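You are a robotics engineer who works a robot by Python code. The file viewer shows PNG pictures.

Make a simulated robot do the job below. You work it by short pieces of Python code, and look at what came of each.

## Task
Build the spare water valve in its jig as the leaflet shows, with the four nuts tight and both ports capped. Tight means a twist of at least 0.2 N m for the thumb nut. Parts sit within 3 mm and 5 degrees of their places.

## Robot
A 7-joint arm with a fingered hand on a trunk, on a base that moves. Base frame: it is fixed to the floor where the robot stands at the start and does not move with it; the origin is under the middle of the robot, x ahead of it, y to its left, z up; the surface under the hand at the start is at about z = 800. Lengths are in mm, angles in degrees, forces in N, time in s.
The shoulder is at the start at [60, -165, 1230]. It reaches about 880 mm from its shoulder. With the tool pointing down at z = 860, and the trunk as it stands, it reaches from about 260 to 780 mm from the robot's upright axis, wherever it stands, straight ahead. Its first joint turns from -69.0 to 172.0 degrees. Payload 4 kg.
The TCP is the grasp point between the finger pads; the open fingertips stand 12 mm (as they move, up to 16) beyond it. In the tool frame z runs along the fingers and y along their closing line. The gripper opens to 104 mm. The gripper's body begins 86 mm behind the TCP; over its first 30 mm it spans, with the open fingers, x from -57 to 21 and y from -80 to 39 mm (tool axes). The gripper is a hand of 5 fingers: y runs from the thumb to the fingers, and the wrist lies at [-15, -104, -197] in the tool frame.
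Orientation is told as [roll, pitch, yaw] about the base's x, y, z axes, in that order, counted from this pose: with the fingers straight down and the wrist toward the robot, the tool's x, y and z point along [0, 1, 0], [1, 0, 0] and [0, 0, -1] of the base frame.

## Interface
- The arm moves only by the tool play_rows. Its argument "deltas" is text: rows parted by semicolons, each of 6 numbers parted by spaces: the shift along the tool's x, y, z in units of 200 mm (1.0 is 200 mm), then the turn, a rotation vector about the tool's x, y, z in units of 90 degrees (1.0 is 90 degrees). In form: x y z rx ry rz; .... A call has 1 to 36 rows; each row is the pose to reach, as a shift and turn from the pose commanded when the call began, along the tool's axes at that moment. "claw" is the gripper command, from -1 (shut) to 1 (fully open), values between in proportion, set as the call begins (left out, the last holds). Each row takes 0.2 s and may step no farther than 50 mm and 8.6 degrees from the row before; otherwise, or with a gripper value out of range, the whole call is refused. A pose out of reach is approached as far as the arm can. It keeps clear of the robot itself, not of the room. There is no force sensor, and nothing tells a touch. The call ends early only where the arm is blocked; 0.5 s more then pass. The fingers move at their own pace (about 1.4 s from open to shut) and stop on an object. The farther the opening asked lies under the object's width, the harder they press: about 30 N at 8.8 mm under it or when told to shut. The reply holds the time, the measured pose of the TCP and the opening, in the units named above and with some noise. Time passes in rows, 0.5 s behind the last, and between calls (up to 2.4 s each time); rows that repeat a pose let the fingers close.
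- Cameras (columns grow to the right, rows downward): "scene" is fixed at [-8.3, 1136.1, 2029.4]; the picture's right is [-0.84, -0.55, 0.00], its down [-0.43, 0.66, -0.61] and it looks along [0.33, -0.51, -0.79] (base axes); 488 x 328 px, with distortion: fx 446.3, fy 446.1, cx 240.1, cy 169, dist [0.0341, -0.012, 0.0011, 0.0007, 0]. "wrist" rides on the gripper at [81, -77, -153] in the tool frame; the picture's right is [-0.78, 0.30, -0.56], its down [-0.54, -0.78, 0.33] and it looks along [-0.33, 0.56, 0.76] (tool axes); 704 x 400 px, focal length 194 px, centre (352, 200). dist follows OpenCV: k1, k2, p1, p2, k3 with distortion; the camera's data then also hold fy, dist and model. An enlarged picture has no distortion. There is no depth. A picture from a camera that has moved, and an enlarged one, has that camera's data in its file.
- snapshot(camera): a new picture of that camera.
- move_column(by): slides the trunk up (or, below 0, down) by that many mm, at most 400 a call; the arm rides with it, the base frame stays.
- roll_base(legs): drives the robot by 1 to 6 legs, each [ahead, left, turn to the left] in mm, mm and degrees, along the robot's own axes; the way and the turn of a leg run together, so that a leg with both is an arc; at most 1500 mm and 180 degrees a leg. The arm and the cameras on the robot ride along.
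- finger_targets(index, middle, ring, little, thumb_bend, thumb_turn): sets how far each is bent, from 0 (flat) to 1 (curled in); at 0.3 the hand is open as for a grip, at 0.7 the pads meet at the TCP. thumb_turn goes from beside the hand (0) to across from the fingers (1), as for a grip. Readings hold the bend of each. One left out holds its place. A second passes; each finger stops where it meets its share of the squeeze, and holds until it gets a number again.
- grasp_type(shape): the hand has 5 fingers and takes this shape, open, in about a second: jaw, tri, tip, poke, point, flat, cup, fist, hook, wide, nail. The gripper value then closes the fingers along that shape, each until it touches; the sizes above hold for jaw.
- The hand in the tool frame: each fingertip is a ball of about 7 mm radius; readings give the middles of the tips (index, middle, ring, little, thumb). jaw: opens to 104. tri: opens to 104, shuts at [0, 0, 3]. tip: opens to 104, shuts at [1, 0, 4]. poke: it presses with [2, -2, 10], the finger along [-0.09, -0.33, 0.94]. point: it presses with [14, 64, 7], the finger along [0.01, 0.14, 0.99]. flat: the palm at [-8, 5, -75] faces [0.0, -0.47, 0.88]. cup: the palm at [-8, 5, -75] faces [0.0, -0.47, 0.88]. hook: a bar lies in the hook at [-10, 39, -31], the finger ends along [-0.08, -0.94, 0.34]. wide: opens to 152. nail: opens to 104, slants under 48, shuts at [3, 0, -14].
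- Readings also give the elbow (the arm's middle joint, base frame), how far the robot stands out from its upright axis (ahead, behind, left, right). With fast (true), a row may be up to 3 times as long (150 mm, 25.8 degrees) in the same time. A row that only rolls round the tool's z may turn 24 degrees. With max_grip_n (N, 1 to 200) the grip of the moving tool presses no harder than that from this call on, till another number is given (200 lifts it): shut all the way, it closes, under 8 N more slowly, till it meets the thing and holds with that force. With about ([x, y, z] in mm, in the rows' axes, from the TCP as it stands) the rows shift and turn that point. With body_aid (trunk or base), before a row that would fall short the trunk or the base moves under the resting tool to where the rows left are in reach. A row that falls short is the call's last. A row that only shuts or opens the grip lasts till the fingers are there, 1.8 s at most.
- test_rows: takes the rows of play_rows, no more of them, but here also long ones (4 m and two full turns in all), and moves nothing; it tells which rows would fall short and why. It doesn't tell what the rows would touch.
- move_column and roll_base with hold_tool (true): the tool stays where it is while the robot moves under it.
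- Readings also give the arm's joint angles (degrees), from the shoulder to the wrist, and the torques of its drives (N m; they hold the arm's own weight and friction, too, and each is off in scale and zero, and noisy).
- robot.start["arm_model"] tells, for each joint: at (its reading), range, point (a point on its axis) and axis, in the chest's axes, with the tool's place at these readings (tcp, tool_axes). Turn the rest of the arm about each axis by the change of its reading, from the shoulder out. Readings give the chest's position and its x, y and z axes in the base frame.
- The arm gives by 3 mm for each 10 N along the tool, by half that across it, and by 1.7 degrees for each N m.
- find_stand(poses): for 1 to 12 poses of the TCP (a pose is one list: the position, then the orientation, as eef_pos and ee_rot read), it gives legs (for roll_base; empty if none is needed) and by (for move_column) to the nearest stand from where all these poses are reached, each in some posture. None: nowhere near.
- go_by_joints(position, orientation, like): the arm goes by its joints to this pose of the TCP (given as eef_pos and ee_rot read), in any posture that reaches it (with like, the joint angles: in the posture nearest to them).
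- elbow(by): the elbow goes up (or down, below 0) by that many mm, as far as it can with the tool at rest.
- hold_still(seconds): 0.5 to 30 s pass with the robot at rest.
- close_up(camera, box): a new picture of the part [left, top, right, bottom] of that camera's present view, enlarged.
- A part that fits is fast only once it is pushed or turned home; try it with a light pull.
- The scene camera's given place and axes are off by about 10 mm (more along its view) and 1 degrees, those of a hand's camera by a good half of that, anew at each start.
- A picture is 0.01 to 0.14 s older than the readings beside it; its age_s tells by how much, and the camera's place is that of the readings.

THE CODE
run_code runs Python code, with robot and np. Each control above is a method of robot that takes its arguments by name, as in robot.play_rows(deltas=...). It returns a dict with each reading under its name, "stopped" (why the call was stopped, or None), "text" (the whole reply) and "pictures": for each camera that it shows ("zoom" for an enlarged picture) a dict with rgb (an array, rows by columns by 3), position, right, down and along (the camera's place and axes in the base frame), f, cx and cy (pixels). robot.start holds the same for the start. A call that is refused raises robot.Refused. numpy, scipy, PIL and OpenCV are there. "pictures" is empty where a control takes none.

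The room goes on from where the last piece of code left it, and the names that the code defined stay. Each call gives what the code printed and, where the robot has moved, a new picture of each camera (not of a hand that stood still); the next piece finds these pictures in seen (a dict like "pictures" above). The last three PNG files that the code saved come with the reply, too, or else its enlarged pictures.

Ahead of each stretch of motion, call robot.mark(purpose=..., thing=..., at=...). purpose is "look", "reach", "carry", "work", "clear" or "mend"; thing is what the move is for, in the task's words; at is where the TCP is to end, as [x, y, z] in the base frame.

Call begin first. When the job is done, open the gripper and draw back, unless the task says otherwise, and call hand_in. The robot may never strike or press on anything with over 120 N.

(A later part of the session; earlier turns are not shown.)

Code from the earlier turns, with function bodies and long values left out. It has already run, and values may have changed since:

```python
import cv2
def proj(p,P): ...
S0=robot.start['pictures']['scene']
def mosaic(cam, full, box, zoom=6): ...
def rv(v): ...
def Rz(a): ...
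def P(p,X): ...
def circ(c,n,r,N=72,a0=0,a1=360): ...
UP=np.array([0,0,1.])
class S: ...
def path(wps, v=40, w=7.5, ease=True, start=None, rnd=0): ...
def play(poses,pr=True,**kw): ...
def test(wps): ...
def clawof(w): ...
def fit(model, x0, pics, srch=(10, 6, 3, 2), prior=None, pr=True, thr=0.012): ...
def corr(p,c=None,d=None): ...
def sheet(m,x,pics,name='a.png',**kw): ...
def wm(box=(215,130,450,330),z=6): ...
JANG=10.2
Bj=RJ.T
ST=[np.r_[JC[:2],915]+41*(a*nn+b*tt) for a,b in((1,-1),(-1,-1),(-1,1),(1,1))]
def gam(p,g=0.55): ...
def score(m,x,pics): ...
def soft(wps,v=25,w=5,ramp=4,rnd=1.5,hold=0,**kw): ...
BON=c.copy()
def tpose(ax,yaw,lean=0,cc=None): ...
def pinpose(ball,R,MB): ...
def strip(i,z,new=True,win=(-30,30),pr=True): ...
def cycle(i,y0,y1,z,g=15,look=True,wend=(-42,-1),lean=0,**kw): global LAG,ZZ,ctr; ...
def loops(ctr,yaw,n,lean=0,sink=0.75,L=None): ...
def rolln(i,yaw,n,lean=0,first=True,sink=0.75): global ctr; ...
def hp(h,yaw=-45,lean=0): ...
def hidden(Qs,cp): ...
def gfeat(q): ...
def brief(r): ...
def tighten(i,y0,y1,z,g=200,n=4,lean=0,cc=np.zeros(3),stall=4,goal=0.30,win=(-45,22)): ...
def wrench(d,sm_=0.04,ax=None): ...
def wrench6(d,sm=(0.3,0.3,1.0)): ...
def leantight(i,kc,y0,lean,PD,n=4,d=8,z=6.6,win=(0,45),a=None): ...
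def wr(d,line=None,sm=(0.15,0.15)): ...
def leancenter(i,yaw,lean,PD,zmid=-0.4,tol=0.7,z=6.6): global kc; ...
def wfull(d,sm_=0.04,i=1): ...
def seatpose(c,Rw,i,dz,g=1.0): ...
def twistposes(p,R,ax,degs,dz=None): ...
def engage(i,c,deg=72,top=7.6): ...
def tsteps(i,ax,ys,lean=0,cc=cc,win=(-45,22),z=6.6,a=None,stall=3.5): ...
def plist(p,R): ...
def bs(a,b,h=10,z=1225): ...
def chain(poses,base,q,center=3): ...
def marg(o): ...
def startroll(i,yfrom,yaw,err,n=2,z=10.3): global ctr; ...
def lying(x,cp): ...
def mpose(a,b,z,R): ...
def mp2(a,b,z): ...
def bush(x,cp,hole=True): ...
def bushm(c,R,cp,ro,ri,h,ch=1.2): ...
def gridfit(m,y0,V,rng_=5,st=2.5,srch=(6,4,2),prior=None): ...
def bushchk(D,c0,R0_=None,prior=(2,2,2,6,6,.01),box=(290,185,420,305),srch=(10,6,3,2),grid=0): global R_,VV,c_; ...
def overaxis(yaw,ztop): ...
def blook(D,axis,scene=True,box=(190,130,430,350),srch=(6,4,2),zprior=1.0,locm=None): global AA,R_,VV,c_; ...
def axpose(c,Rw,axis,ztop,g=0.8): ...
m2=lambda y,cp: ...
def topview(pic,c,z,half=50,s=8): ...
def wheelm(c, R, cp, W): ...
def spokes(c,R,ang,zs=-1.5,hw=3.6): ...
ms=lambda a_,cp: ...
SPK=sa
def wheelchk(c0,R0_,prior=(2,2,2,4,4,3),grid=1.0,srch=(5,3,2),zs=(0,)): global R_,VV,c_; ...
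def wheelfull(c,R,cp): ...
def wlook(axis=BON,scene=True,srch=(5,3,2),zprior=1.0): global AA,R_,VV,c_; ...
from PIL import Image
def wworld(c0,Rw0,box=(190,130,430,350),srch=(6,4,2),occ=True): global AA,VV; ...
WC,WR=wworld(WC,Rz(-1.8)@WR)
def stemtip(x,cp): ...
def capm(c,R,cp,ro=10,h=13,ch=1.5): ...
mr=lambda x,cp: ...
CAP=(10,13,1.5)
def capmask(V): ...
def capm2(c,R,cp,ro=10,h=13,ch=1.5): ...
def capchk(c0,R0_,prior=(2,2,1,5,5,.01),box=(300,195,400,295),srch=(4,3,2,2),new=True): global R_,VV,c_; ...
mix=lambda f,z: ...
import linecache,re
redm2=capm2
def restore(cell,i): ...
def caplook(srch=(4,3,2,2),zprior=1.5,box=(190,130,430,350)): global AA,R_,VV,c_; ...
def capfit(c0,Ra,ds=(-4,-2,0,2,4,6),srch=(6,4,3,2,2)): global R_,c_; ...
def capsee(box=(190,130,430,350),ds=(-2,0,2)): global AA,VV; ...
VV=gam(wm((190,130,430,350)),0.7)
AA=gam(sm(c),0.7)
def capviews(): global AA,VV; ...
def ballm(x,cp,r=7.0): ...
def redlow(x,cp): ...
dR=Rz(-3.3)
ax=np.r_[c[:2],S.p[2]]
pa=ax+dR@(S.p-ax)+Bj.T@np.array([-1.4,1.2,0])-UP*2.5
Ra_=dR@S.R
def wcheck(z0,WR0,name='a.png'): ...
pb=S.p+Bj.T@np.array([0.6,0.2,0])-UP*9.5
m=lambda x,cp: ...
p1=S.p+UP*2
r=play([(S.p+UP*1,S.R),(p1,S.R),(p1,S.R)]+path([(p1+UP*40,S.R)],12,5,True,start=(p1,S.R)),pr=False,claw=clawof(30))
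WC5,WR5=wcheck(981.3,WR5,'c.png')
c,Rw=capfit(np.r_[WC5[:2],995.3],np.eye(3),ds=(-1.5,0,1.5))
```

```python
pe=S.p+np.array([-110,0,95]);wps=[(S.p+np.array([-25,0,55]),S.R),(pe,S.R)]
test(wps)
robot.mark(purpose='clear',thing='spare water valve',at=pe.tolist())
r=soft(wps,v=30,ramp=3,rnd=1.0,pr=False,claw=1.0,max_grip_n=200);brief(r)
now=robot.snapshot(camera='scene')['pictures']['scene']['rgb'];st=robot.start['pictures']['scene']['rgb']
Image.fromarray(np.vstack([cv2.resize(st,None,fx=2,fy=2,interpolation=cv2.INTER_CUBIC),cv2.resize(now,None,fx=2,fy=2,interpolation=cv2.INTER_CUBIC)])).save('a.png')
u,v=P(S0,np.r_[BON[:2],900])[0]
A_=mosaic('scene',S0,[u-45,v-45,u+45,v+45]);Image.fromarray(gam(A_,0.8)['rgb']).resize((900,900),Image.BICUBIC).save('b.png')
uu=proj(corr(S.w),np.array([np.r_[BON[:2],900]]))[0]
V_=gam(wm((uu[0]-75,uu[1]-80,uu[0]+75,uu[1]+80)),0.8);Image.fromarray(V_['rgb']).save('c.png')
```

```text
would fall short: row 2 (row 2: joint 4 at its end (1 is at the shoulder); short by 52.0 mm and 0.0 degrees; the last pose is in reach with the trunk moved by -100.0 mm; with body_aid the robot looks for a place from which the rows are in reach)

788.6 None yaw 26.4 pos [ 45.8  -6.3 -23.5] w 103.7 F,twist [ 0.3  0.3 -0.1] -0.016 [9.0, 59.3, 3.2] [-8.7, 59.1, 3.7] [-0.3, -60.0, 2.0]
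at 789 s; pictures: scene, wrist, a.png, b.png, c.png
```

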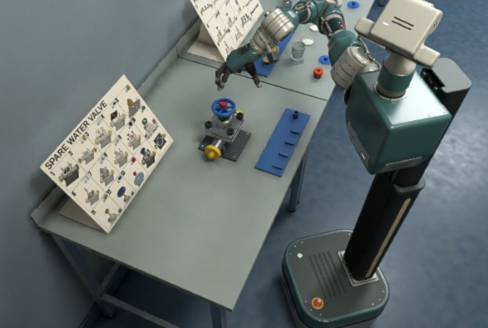

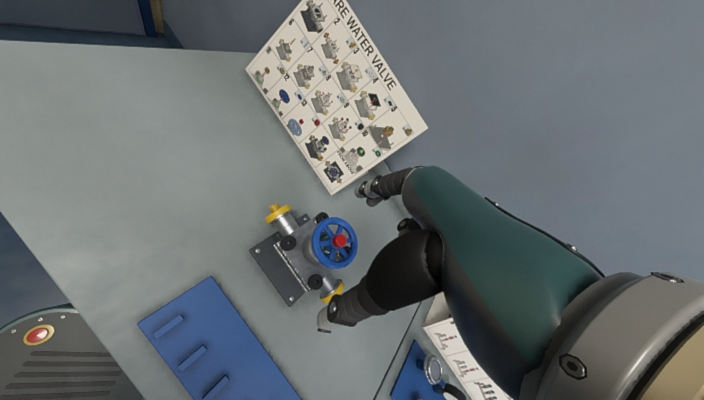

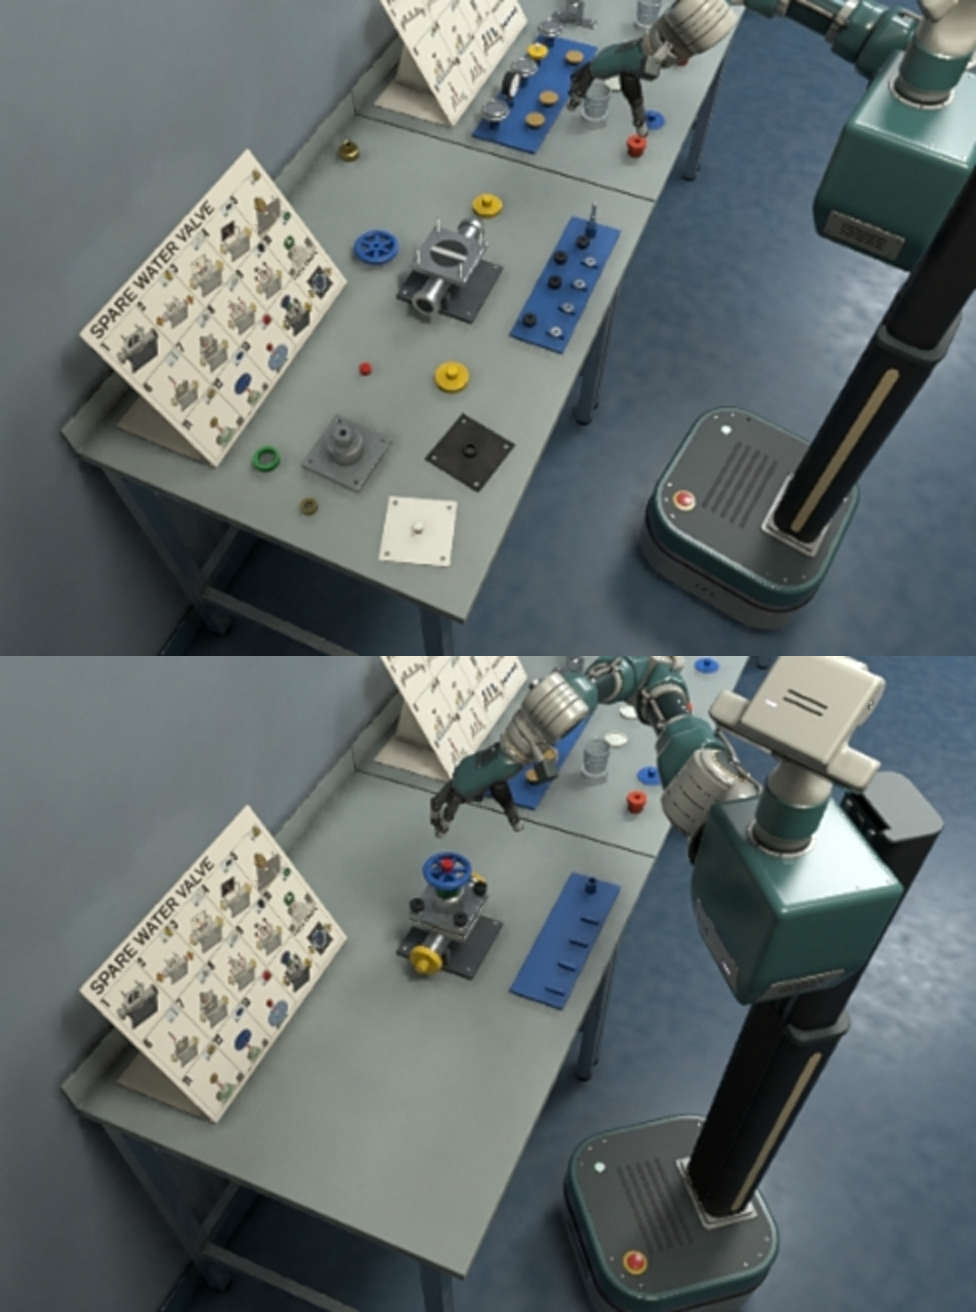

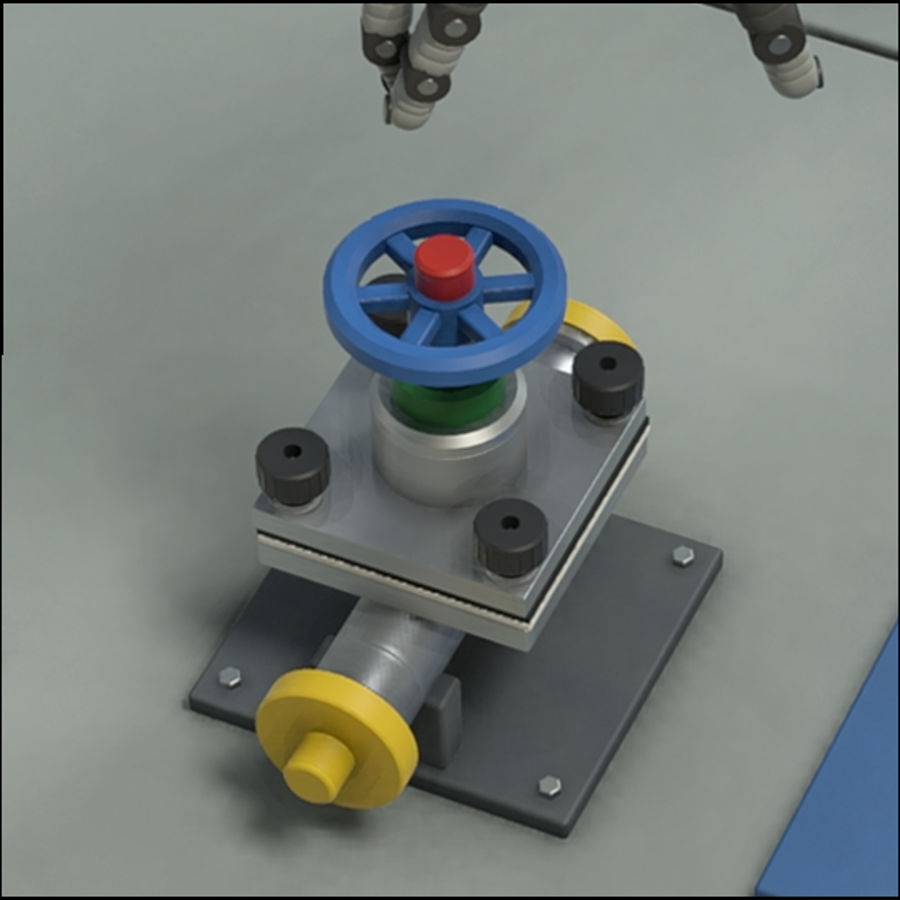

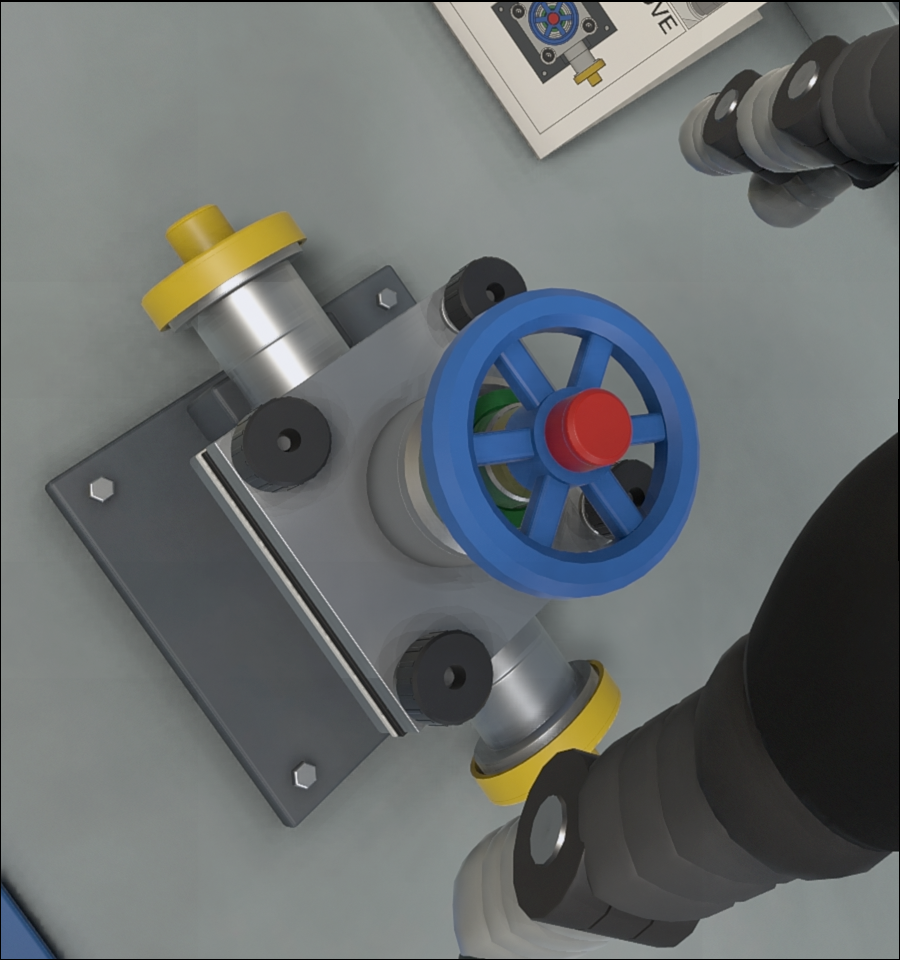

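```python
wi=wrench.i
for i in range(4):
    rows=[]
    wrench.i=i
    for k,(d,w,p,R) in enumerate(S.log):
        if 'joint angles' not in d or not (270<d['time_s']<646): continue
        e=np.array(d['eef_pos'])
        if np.linalg.norm(e[:2]-ST[i][:2])<12 and e[2]<935 and d['gripper_width']<24:
            F,tw=wrench(d);rows.append((k,d['time_s'],round(d['ee_rot'][2]),round(e[2],1),d['gripper_width'],tw,d['joint torques'][6]))
    print('stud',i,np.round(Bj@(np.r_[ST[i][:2],0]-np.r_[BON[:2],0]))[:2],len(rows))
    for t in rows[-16:]: print('  ',t)
wrench.i=wi
Image.fromarray(S.w['rgb']).save('w.png')
```

```text
stud 0 [ 40. -41.] 16
   (281, 468.2, 80, np.float64(929.6), 14.2, 0.034, 0.07)
   (282, 470.2, 11, np.float64(922.5), 14.1, -0.019, -0.01)
   (287, 502.3, 82, np.float64(918.2), 17.5, -0.04, 0.0)
   (288, 503.2, 70, np.float64(918.6), 15.5, 0.084, 0.09)
   (289, 504.0, 58, np.float64(918.6), 14.8, 0.098, 0.14)
   (290, 504.9, 46, np.float64(919.0), 13.8, 0.143, 0.2)
   (291, 505.8, 34, np.float64(918.9), 13.7, 0.113, 0.21)
   (292, 506.6, 22, np.float64(919.0), 13.7, 0.228, 0.33)
   (293, 507.4, 10, np.float64(919.0), 13.9, 0.296, 0.4)
   (294, 507.9, 10, np.float64(919.1), 13.9, 0.245, 0.34)
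   (295, 508.4, 10, np.float64(920.1), 14.8, 0.164, 0.14)
   (297, 512.9, 68, np.float64(918.5), 16.3, -0.038, -0.02)
   (298, 513.8, 56, np.float64(918.6), 15.1, -0.009, -0.01)
   (299, 514.7, 45, np.float64(918.8), 14.2, 0.181, 0.09)
   (300, 515.6, 33, np.float64(919.2), 13.0, 0.167, 0.27)
   (301, 516.4, 32, np.float64(919.1), 19.9, -0.053, 0.18)
stud 1 [-42. -41.] 65
   (243, 412.6, -24, np.float64(914.6), 14.2, 0.081, -0.01)
   (244, 413.5, -35, np.float64(914.5), 13.3, 0.14, 0.01)
   (245, 414.4, -47, np.float64(914.5), 13.0, 0.174, 0.07)
   (246, 415.5, -60, np.float64(919.2), 4.2, 0.005, -0.29)
   (249, 420.9, -20, np.float64(916.9), 14.2, 0.032, -0.01)
   (250, 421.8, -52, np.float64(917.7), 12.4, 0.17, 0.02)
   (254, 426.0, -52, np.float64(915.3), 9.1, -0.043, 0.06)
   (259, 434.8, 16, np.float64(916.1), 16.6, -0.076, 0.03)
   (260, 435.6, 8, np.float64(916.1), 15.3, 0.076, 0.02)
   (261, 436.4, 0, np.float64(915.9), 15.3, 0.074, 0.07)
   (262, 437.0, -8, np.float64(916.1), 15.3, 0.068, 0.09)
   (268, 444.2, -11, np.float64(913.8), 15.7, 0.171, 0.01)
   (269, 444.9, -19, np.float64(914.5), 15.2, 0.027, -0.05)
   (270, 445.5, -27, np.float64(915.0), 14.7, 0.177, -0.01)
   (273, 450.0, -19, np.float64(916.6), 17.1, -0.119, -0.01)
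   (274, 450.9, -47, np.float64(917.7), 16.5, 0.17, 0.11)
stud 2 [-42.  41.] 9
   (339, 604.8, -104, np.float64(928.7), 15.2, 0.036, 0.01)
   (340, 606.8, -167, np.float64(922.3), 16.4, 0.07, -0.03)
   (344, 638.2, -99, np.float64(919.1), 14.4, -0.006, 0.04)
   (345, 639.0, -111, np.float64(919.3), 13.0, 0.081, 0.07)
   (346, 640.1, -123, np.float64(918.4), 13.8, 0.073, 0.01)
   (347, 640.8, -135, np.float64(918.6), 13.8, 0.222, 0.07)
   (348, 641.6, -147, np.float64(918.5), 13.9, 0.26, 0.11)
   (349, 642.3, -158, np.float64(917.7), 13.8, 0.328, 0.06)
   (350, 643.1, -169, np.float64(917.7), 13.4, 0.299, 0.13)
stud 3 [40. 41.] 15
   (308, 532.2, 170, np.float64(926.9), 14.0, -0.028, 0.0)
   (309, 534.3, 103, np.float64(922.5), 14.7, 0.037, 0.06)
   (313, 562.9, 172, np.float64(919.6), 15.2, -0.001, 0.05)
   (314, 563.7, 160, np.float64(919.6), 14.6, 0.045, 0.03)
   (315, 564.4, 148, np.float64(919.7), 14.5, 0.092, 0.06)
   (316, 565.2, 136, np.float64(919.6), 13.8, 0.018, 0.0)
   (317, 566.0, 124, np.float64(919.7), 13.5, 0.078, 0.06)
   (318, 566.7, 112, np.float64(919.6), 13.5, 0.107, 0.05)
   (319, 567.4, 101, np.float64(919.7), 13.6, 0.162, 0.12)
   (321, 572.8, 170, np.float64(921.0), 15.3, 0.019, 0.04)
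   (322, 573.7, 158, np.float64(918.9), 13.9, 0.056, 0.03)
   (323, 574.5, 147, np.float64(918.8), 13.5, 0.166, 0.1)
   (324, 575.3, 135, np.float64(918.5), 12.4, 0.159, 0.09)
   (325, 576.2, 123, np.float64(918.4), 13.7, 0.281, 0.12)
   (326, 577.1, 111, np.float64(921.1), 13.2, 0.007, 0.34)
at 789 s; pictures: w.png
```

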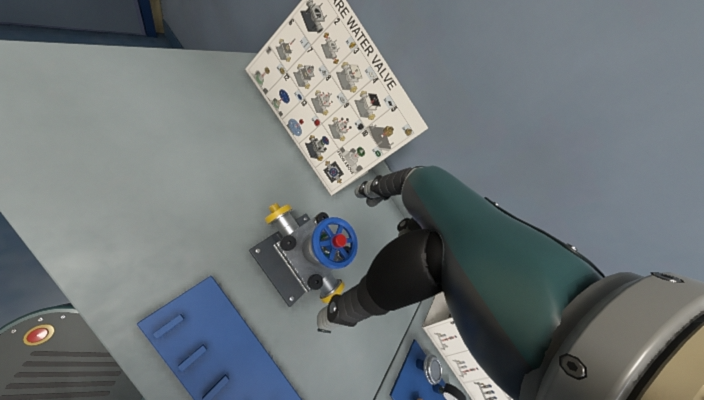

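```python
wi=wrench.i;wrench.i=1
for k in range(196,279):
    d,w,p,R=S.log[k]
    if 'joint angles' not in d: continue
    F,tw=wrench(d);print(k,d['time_s'],d.get('shape'),'yaw',round(d['ee_rot'][2]-JANG),'rp',np.round(d['ee_rot'][:2]),'z',round(d['eef_pos'][2],1),'w',d['gripper_width'],'tw',tw,'F',F)
wrench.i=wi
Image.fromarray(S.w['rgb']).save('w.png')
```

```text
196 354.6 tri yaw -45 rp [-0. -0.] z 920.6 w 34.8 tw -0.044 F [-3.4  2.5 -0. ]
197 355.5 tri yaw -45 rp [-0. -0.] z 920.0 w 34.6 tw 0.047 F [ 0.1  7.3 -0.6]
198 357.5 tri yaw -45 rp [-0. -0.] z 919.0 w 34.4 tw 0.033 F [ 0.1 -0.1 -0. ]
199 358.1 tri yaw -44 rp [-0. -0.] z 919.6 w 35.5 tw -0.019 F [ 3.3  0.3 -0.7]
200 359.0 tri yaw -44 rp [-0.  0.] z 919.2 w 35.8 tw 0.068 F [ 4.4 -2.  -0.4]
201 360.2 tri yaw -45 rp [-0.  0.] z 918.2 w 35.0 tw 0.098 F [-0.7 -7.9  2.2]
202 361.7 tri yaw -45 rp [-0. -0.] z 920.1 w 35.0 tw -0.022 F [-0.3  0.1  0.2]
203 363.1 tri yaw -16 rp [-0. -0.] z 919.4 w 35.5 tw 0.03 F [ 0.1  0.1 -0.2]
204 364.4 tri yaw -17 rp [-0. -0.] z 919.3 w 18.1 tw -0.0 F [-0.   0.3  0. ]
205 365.3 tri yaw -32 rp [-0. -0.] z 918.2 w 16.3 tw 0.006 F [1.  1.1 0.1]
206 366.2 tri yaw -49 rp [-0. -0.] z 918.3 w 15.3 tw 0.089 F [3.6 1.1 0.3]
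207 367.1 tri yaw -64 rp [-0. -0.] z 918.2 w 15.2 tw 0.016 F [3.7 1.2 0.3]
208 368.0 tri yaw -81 rp [-0.  0.] z 919.2 w 15.3 tw 0.027 F [3.3 0.5 1.1]
209 370.3 tri yaw -16 rp [-0. -0.] z 920.4 w 36.2 tw -0.003 F [ 0.1  0.2 -0.2]
210 371.6 tri yaw -17 rp [-0. -0.] z 919.6 w 18.5 tw 0.03 F [-0.7 -0.3 -0.2]
211 372.4 tri yaw -33 rp [-0. -0.] z 918.9 w 16.7 tw 0.062 F [-0.6  0.2  1.1]
212 373.3 tri yaw -49 rp [-0. -0.] z 918.1 w 17.1 tw 0.006 F [ 2.   0.8 -1.8]
213 374.2 tri yaw -65 rp [-0. -0.] z 918.0 w 16.0 tw 0.006 F [1.6 0.1 0.5]
214 375.1 tri yaw -80 rp [ 0. -0.] z 917.9 w 15.1 tw -0.019 F [ 2.1  1.9 -2.2]
215 377.4 tri yaw -17 rp [-0. -0.] z 917.7 w 34.5 tw 0.021 F [ 0.6  0.2 -0.3]
216 378.9 tri yaw -16 rp [-0. -0.] z 918.5 w 16.4 tw -0.014 F [ 1.4 -1.8  1. ]
217 379.8 tri yaw -32 rp [0. 0.] z 917.6 w 15.8 tw 0.074 F [-0.1 -3.4  1.6]
218 380.6 tri yaw -49 rp [ 0. -0.] z 917.7 w 15.8 tw 0.029 F [ 0.2 -2.8  1. ]
219 381.4 tri yaw -65 rp [-0.  0.] z 918.6 w 15.8 tw 0.057 F [-0.6 -2.   1.5]
220 382.1 tri yaw -81 rp [0. 0.] z 917.8 w 15.8 tw 0.058 F [-0.7 -3.3  1.9]
221 383.6 tri yaw -81 rp [ 0. -0.] z 918.8 w 37.6 tw -0.002 F [-0.   0.1  0.3]
222 388.8 tri yaw -16 rp [-0. -0.] z 917.9 w 36.4 tw 0.027 F [0.3 0.3 0.2]
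223 390.1 tri yaw -17 rp [-0. -0.] z 918.0 w 20.8 tw -0.011 F [-1.6  0.  -0.1]
224 391.0 tri yaw -28 rp [ 0. -0.] z 917.9 w 17.3 tw 0.019 F [-1.7 -1.9  2. ]
225 391.8 tri yaw -40 rp [-0. -0.] z 918.2 w 15.4 tw 0.145 F [-1.  -2.3  1.9]
226 392.7 tri yaw -52 rp [ 0. -0.] z 918.5 w 15.1 tw 0.165 F [-1.2 -1.7  3.8]
227 393.5 tri yaw -65 rp [-0. -0.] z 917.5 w 14.9 tw 0.164 F [-0.1  1.9  1.8]
228 394.3 tri yaw -76 rp [-0. -0.] z 917.3 w 14.9 tw 0.136 F [0.6 2.  2.6]
229 395.1 tri yaw -88 rp [0. 0.] z 918.2 w 14.8 tw 0.169 F [2.6 1.4 1.7]
230 397.4 tri yaw -16 rp [-1. -0.] z 919.4 w 35.1 tw -0.002 F [-0.   0.1 -0.1]
231 399.3 tri yaw -17 rp [-0.  0.] z 917.9 w 13.7 tw 0.014 F [1.6 0.1 0.2]
232 400.2 tri yaw -31 rp [-0.  0.] z 918.5 w 12.4 tw 0.14 F [ 2.3 -1.4  1.8]
233 401.1 tri yaw -47 rp [-0. -0.] z 918.7 w 9.9 tw 0.055 F [4.2 1.6 1.7]
234 403.5 tri yaw -20 rp [-0. -0.] z 917.8 w 35.9 tw 0.003 F [ 0.4  0.3 -0.8]
235 404.8 fingers yaw -19 rp [0. 0.] z 916.7 w 28.0 tw 0.239 F [ 8.2 -4.5  1.7]
236 405.5 fingers yaw -30 rp [-0.  0.] z 916.2 w 29.4 tw 0.283 F [ 7.2 -6.9  1.5]
237 406.2 fingers yaw -41 rp [-0. -0.] z 916.8 w 26.3 tw 0.26 F [ 0.8 -9.2  2.6]
238 407.0 fingers yaw -53 rp [ 0. -0.] z 917.7 w 10.9 tw -0.039 F [-1.9  3.8  0.4]
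239 407.7 fingers yaw -64 rp [-0. -0.] z 918.4 w 11.1 tw -0.003 F [-1.4  7.7 -0.7]
240 408.8 fingers yaw -64 rp [-0. -0.] z 935.0 w 11.0 tw -0.03 F [ 0.1 -0.   0.2]
241 410.6 tri yaw -22 rp [-0.  0.] z 917.7 w 34.3 tw 0.022 F [ 0.5  0.1 -0.9]
242 411.7 tri yaw -22 rp [-0.  0.] z 916.4 w 15.7 tw 0.01 F [-1.6 -0.2  0.2]
243 412.6 tri yaw -34 rp [-0. -0.] z 914.6 w 14.2 tw 0.081 F [-2.5 -2.3  1.5]
244 413.5 tri yaw -45 rp [-0.  0.] z 914.5 w 13.3 tw 0.14 F [-3.3 -4.1  3.7]
245 414.4 tri yaw -57 rp [-0. -0.] z 914.5 w 13.0 tw 0.174 F [-2.6 -3.2  3.3]
246 415.5 tri yaw -70 rp [ 0. -1.] z 919.2 w 4.2 tw 0.005 F [-10.5   6.5  -0.8]
247 417.0 tri yaw -70 rp [-0. -0.] z 916.0 w 36.9 tw -0.025 F [-0.2  0.3  0.7]
248 418.4 tri yaw -29 rp [-0. -0.] z 917.0 w 36.5 tw 0.016 F [ 0.2 -0.   0.1]
249 420.9 tri yaw -30 rp [-0. -0.] z 916.9 w 14.2 tw 0.032 F [-0.8 -2.4  1.3]
250 421.8 tri yaw -62 rp [ 0. -0.] z 917.7 w 12.4 tw 0.17 F [-3.9 -3.4  2.7]
251 423.3 tri yaw -62 rp [ 0. -0.] z 917.9 w 34.0 tw -0.005 F [0.  0.2 0.2]
252 424.2 fingers yaw -62 rp [ 0. -0.] z 918.0 w 47.8 tw 0.001 F [ 0.1 -0.1  0.1]
253 424.8 fingers yaw -62 rp [ 0. -0.] z 916.6 w 47.8 tw 0.036 F [ 0.1 -0.1 -0.1]
254 426.0 fingers yaw -62 rp [-0. -0.] z 915.3 w 9.1 tw -0.043 F [0.4 5.4 0.5]
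255 429.5 fingers yaw 6 rp [55.  0.] z 943.4 w 19.4 tw -0.094 F [ 0.9  0.2 -0. ]
256 430.4 tip yaw 6 rp [55.  0.] z 943.1 w 97.7 tw -0.067 F [ 0.5 -0.5  0.5]
257 432.2 tip yaw 5 rp [55.  0.] z 926.9 w 34.8 tw 0.002 F [ 0.3 -0.   0.1]
258 433.3 tip yaw 6 rp [55.  0.] z 915.9 w 34.8 tw -0.02 F [ 1.4  0.8 -0.8]
259 434.8 tip yaw 6 rp [55.  0.] z 916.1 w 16.6 tw -0.076 F [ 0.4 -1.5  0.3]
260 435.6 tip yaw -2 rp [55.  0.] z 916.1 w 15.3 tw 0.076 F [ 2.3 -1.1 -1.4]
261 436.4 tip yaw -10 rp [54. -0.] z 915.9 w 15.3 tw 0.074 F [ 4.8  3.6 -2.1]
262 437.0 tip yaw -18 rp [54. -0.] z 916.1 w 15.3 tw 0.068 F [ 4.8  5.5 -2.3]
263 438.0 tip yaw -26 rp [54.  0.] z 915.5 w 11.2 tw -0.139 F [ 7.3 14.2  0.2]
264 438.8 tip yaw -33 rp [54. -0.] z 917.2 w 9.7 tw 0.012 F [5.2 9.7 0.6]
265 439.7 tip yaw -40 rp [55.  0.] z 915.3 w 6.6 tw 0.128 F [ 5.3  5.6 -0. ]
266 440.7 tip yaw -40 rp [55. -0.] z 917.7 w 36.6 tw -0.035 F [ 0.3 -0.1  0.3]
267 442.2 tip yaw -22 rp [55.  0.] z 914.1 w 36.5 tw -0.115 F [ 1.   0.3 -0.3]
268 444.2 tip yaw -21 rp [55. -0.] z 913.8 w 15.7 tw 0.171 F [ -4.8 -11.    2.7]
269 444.9 tip yaw -29 rp [55. -0.] z 914.5 w 15.2 tw 0.027 F [ -6.3 -12.5   1.9]
270 445.5 tip yaw -37 rp [55.  0.] z 915.0 w 14.7 tw 0.177 F [ -9.8 -14.2   2.6]
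271 447.0 tip yaw -38 rp [55.  0.] z 914.8 w 41.2 tw 0.008 F [ 1.4  0.5 -0.2]
272 448.3 tip yaw -30 rp [55. -0.] z 915.4 w 35.2 tw 0.048 F [ 1.4  0.6 -0.3]
273 450.0 tip yaw -30 rp [55.  0.] z 916.6 w 17.1 tw -0.119 F [ 2.9 -0.2 -0.5]
274 450.9 tip yaw -57 rp [55.  0.] z 917.7 w 16.5 tw 0.17 F [ 9.2  1.3 -2.5]
275 452.6 tip yaw -58 rp [55.  0.] z 916.0 w 39.9 tw 0.005 F [0.4 0.1 0.4]
276 456.8 tip yaw 40 rp [-0.  0.] z 885.5 w 39.9 tw -0.024 F [-0.7 -0.9  1.9]
277 457.7 tri yaw 40 rp [-0.  0.] z 885.7 w 94.4 tw -0.012 F [0.1 0.1 0.4]
278 462.4 tri yaw 28 rp [-0.  0.] z 823.1 w 42.4 tw 0.047 F [ 0.1 -0.5  0.9]
at 789 s; pictures: w.png
```

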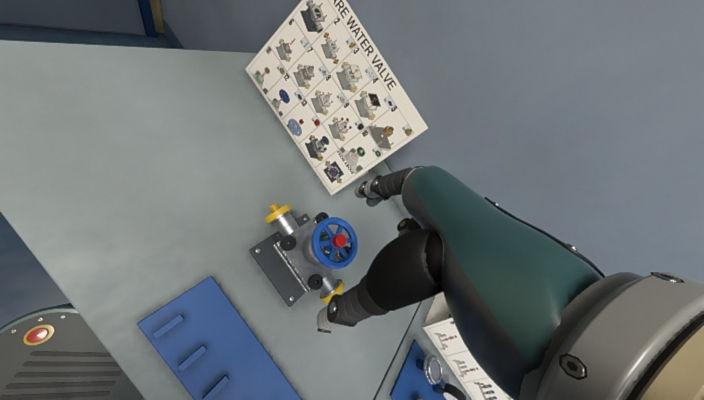

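```python
ks=sorted([int(k[4:]) for k in linecache.cache if re.fullmatch(r'code\d+',k)])
print(ks[-5:],len(ks))
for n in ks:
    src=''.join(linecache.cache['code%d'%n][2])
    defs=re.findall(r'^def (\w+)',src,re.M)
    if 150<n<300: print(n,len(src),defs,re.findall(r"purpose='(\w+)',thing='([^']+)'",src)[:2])
Image.fromarray(S.w['rgb']).save('w.png')
```

```text
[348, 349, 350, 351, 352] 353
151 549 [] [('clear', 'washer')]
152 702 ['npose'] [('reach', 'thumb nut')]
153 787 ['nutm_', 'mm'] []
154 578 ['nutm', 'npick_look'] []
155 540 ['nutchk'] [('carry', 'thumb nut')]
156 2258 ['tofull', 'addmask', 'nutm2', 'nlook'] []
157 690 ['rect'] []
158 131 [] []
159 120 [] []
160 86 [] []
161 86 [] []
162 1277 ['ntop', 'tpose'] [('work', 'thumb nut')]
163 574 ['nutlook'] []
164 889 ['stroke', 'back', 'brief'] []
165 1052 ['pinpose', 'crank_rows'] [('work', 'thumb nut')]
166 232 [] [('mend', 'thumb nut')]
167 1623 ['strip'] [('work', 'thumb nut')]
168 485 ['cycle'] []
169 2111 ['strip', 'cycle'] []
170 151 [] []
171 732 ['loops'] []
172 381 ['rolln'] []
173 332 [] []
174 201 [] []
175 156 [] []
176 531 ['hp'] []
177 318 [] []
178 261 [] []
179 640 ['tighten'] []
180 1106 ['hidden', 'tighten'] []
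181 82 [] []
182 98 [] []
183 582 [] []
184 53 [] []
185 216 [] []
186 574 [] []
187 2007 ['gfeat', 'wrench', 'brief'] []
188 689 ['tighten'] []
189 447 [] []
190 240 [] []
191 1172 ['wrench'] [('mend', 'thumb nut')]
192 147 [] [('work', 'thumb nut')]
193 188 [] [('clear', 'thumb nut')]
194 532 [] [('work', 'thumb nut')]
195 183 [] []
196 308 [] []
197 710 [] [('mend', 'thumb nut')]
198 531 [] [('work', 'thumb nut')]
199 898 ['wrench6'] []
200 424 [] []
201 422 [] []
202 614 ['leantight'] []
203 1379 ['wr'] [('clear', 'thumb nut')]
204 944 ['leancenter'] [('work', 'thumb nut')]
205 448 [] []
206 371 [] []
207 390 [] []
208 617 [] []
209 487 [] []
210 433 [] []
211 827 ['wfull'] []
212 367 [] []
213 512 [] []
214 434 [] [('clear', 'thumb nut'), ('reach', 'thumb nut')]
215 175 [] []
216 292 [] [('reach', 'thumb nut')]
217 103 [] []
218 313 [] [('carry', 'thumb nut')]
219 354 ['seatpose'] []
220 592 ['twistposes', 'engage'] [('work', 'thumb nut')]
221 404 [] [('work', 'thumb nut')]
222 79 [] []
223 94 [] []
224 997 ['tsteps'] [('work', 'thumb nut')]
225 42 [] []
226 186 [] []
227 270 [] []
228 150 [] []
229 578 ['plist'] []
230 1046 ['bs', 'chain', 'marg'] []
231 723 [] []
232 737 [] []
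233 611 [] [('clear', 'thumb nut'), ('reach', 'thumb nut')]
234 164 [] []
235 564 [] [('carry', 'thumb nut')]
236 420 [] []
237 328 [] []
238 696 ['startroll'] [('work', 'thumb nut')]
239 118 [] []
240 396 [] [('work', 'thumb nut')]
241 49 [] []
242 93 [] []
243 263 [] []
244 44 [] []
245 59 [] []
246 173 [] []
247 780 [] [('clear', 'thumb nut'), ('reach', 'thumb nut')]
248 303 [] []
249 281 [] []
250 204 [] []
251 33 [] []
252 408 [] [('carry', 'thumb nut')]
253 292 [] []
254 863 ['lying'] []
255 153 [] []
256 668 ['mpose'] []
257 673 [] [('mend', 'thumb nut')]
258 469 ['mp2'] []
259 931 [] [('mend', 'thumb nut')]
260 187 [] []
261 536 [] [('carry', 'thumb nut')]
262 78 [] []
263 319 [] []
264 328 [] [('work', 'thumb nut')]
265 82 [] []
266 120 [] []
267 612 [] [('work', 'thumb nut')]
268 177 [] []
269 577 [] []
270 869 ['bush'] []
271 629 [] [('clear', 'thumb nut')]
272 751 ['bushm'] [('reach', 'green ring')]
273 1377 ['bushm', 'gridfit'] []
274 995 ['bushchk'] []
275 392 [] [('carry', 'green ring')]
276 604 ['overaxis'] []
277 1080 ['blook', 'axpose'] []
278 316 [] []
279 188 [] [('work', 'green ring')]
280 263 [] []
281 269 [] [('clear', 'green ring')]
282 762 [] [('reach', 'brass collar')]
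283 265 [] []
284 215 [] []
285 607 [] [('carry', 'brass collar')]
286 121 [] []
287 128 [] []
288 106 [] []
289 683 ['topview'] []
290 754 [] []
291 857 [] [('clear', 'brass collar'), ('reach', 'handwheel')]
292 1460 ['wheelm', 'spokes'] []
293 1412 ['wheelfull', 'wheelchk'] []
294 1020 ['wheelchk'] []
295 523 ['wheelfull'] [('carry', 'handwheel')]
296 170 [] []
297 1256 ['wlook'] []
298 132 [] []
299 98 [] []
at 789 s; pictures: w.png
```

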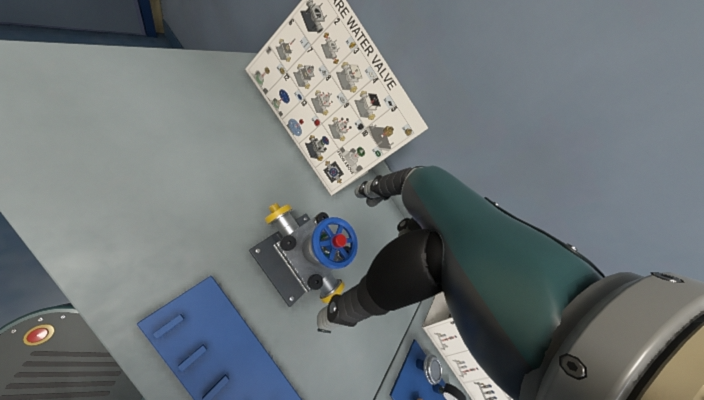

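```python
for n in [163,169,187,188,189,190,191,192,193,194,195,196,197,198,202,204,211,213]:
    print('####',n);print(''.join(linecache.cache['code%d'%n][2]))
Image.fromarray(S.w['rgb']).save('w.png')
```

```text
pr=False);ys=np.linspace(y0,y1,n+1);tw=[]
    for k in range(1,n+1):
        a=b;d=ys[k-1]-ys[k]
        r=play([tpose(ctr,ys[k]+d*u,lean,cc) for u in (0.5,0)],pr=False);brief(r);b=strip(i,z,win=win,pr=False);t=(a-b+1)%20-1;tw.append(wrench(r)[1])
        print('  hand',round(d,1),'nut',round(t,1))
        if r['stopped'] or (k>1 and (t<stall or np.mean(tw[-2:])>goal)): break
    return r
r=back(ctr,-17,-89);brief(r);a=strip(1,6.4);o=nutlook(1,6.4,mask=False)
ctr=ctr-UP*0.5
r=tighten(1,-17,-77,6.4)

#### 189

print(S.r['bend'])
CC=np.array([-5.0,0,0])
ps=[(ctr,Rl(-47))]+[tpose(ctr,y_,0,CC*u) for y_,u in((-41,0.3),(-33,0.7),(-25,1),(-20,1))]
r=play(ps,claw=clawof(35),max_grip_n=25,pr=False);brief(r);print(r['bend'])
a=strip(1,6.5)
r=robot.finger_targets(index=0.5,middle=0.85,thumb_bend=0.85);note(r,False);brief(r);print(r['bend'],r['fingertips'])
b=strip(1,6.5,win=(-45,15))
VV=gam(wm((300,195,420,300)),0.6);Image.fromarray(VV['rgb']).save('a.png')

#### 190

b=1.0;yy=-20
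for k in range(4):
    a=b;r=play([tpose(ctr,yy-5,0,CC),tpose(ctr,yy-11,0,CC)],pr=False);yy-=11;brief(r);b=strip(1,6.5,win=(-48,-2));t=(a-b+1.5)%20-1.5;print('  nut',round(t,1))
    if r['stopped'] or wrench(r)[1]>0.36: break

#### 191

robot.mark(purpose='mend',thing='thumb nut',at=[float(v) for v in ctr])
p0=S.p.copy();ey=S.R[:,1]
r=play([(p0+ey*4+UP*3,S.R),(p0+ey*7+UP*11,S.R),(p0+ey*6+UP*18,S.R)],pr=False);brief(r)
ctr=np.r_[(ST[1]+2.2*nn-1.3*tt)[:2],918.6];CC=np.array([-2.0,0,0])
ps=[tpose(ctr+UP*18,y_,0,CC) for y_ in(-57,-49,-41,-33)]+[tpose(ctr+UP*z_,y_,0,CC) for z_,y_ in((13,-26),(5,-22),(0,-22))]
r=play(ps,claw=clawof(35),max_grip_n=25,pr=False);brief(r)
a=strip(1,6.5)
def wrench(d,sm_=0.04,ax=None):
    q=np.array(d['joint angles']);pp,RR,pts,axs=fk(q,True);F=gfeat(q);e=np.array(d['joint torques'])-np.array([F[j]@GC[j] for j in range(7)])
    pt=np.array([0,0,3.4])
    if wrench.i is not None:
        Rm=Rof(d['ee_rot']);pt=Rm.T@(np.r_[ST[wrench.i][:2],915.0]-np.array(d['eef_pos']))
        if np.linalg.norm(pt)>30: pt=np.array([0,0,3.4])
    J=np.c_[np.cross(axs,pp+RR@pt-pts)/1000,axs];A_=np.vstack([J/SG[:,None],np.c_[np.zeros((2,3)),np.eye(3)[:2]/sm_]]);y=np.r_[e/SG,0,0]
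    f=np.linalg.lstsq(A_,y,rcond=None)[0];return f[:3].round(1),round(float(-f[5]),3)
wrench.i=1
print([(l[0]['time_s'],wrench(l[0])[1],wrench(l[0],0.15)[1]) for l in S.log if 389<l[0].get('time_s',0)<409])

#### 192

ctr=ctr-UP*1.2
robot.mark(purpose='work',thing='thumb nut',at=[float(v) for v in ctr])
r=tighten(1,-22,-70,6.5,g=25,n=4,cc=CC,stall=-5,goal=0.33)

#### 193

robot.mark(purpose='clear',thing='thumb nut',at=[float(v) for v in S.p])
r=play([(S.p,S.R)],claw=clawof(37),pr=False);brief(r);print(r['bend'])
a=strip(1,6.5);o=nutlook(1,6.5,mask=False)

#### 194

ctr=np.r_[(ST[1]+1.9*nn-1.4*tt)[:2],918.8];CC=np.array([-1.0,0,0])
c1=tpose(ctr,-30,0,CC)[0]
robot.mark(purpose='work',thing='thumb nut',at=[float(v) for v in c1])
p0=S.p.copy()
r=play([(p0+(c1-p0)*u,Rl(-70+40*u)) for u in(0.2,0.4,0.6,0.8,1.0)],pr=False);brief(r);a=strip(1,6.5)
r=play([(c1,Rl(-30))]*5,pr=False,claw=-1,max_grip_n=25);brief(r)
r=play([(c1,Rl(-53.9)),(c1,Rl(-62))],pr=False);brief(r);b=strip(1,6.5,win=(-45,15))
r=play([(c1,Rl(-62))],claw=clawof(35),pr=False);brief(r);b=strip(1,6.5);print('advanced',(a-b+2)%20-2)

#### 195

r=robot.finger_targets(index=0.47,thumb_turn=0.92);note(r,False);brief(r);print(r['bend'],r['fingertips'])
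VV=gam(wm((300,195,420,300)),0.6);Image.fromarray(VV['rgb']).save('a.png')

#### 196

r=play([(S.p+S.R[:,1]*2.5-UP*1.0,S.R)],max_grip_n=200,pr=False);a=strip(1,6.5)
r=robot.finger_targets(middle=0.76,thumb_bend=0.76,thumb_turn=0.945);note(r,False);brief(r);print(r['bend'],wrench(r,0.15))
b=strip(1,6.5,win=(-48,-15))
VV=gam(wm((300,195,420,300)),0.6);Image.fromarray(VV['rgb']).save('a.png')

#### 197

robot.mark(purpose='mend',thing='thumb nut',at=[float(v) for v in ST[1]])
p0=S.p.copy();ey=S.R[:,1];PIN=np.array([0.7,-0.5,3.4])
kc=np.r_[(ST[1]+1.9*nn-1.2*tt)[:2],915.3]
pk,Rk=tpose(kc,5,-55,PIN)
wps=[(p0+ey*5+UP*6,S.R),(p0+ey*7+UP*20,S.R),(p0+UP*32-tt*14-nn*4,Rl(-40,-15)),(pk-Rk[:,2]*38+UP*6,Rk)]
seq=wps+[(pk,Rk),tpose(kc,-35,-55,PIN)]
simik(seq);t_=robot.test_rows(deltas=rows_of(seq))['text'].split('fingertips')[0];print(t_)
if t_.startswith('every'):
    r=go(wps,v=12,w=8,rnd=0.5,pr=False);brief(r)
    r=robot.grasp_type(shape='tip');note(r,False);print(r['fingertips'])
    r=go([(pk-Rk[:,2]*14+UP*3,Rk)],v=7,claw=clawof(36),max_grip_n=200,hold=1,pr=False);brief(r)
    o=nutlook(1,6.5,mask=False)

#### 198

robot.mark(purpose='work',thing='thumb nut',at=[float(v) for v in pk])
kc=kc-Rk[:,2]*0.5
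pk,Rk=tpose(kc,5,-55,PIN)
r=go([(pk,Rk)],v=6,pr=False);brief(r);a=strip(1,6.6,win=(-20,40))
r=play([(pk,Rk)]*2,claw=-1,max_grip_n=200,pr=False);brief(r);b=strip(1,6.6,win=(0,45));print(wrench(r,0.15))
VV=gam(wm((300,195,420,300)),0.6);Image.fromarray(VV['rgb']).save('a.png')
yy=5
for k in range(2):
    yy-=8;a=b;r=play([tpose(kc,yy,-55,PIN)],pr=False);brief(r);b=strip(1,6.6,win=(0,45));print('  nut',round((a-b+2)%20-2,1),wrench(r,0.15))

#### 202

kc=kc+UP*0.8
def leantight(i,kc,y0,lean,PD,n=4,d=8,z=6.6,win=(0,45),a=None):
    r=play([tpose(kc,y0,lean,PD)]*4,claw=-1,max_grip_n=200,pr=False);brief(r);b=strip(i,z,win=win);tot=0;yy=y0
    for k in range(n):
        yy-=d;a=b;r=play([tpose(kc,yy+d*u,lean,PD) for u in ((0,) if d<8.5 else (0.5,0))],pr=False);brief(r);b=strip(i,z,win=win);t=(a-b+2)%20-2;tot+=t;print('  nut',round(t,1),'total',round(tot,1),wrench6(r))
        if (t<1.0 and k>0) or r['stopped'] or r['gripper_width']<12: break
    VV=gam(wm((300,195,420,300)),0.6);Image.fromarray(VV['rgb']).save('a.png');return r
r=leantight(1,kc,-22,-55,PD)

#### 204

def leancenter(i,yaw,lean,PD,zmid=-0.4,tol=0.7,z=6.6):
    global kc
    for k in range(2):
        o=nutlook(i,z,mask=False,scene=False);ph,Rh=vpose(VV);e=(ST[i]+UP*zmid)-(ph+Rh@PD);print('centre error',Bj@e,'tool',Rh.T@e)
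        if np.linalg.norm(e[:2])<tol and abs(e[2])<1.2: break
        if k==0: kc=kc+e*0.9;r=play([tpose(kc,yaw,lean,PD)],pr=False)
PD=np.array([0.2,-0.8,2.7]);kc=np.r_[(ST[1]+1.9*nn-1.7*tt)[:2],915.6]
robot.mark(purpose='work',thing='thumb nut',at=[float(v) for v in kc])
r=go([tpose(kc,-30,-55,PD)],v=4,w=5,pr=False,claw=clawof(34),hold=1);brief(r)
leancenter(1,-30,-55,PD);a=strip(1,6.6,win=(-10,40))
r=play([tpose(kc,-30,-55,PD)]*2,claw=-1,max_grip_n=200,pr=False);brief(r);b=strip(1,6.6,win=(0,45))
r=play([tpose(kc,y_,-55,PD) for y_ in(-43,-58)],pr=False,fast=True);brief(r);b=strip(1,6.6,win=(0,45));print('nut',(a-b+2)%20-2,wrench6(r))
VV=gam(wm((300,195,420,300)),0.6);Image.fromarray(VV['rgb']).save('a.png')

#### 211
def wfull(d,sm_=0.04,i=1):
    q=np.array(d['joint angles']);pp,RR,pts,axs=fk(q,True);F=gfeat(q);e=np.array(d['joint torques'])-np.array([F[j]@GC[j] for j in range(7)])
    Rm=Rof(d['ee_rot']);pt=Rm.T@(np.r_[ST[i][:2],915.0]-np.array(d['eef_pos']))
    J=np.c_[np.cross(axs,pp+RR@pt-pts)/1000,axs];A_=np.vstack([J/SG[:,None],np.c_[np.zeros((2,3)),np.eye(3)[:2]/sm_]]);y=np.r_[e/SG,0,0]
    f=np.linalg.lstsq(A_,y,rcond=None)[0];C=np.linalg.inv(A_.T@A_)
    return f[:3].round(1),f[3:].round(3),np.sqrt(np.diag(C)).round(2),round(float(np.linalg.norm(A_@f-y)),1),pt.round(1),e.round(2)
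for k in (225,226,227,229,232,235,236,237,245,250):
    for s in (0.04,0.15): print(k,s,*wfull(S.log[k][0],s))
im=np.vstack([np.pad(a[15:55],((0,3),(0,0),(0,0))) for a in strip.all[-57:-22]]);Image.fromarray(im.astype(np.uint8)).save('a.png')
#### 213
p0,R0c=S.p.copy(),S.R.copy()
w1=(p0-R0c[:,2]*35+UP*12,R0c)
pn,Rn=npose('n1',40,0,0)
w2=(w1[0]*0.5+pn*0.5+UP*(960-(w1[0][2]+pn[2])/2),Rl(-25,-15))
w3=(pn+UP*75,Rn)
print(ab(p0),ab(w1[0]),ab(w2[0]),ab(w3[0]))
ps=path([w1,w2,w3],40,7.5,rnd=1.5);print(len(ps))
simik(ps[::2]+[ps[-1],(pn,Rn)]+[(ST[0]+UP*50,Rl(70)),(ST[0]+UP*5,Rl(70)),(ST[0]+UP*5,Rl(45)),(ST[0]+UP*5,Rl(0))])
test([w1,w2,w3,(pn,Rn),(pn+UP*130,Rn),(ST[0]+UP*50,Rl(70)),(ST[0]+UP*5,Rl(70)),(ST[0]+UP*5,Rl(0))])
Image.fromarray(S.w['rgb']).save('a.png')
at 789 s; pictures: w.png
```

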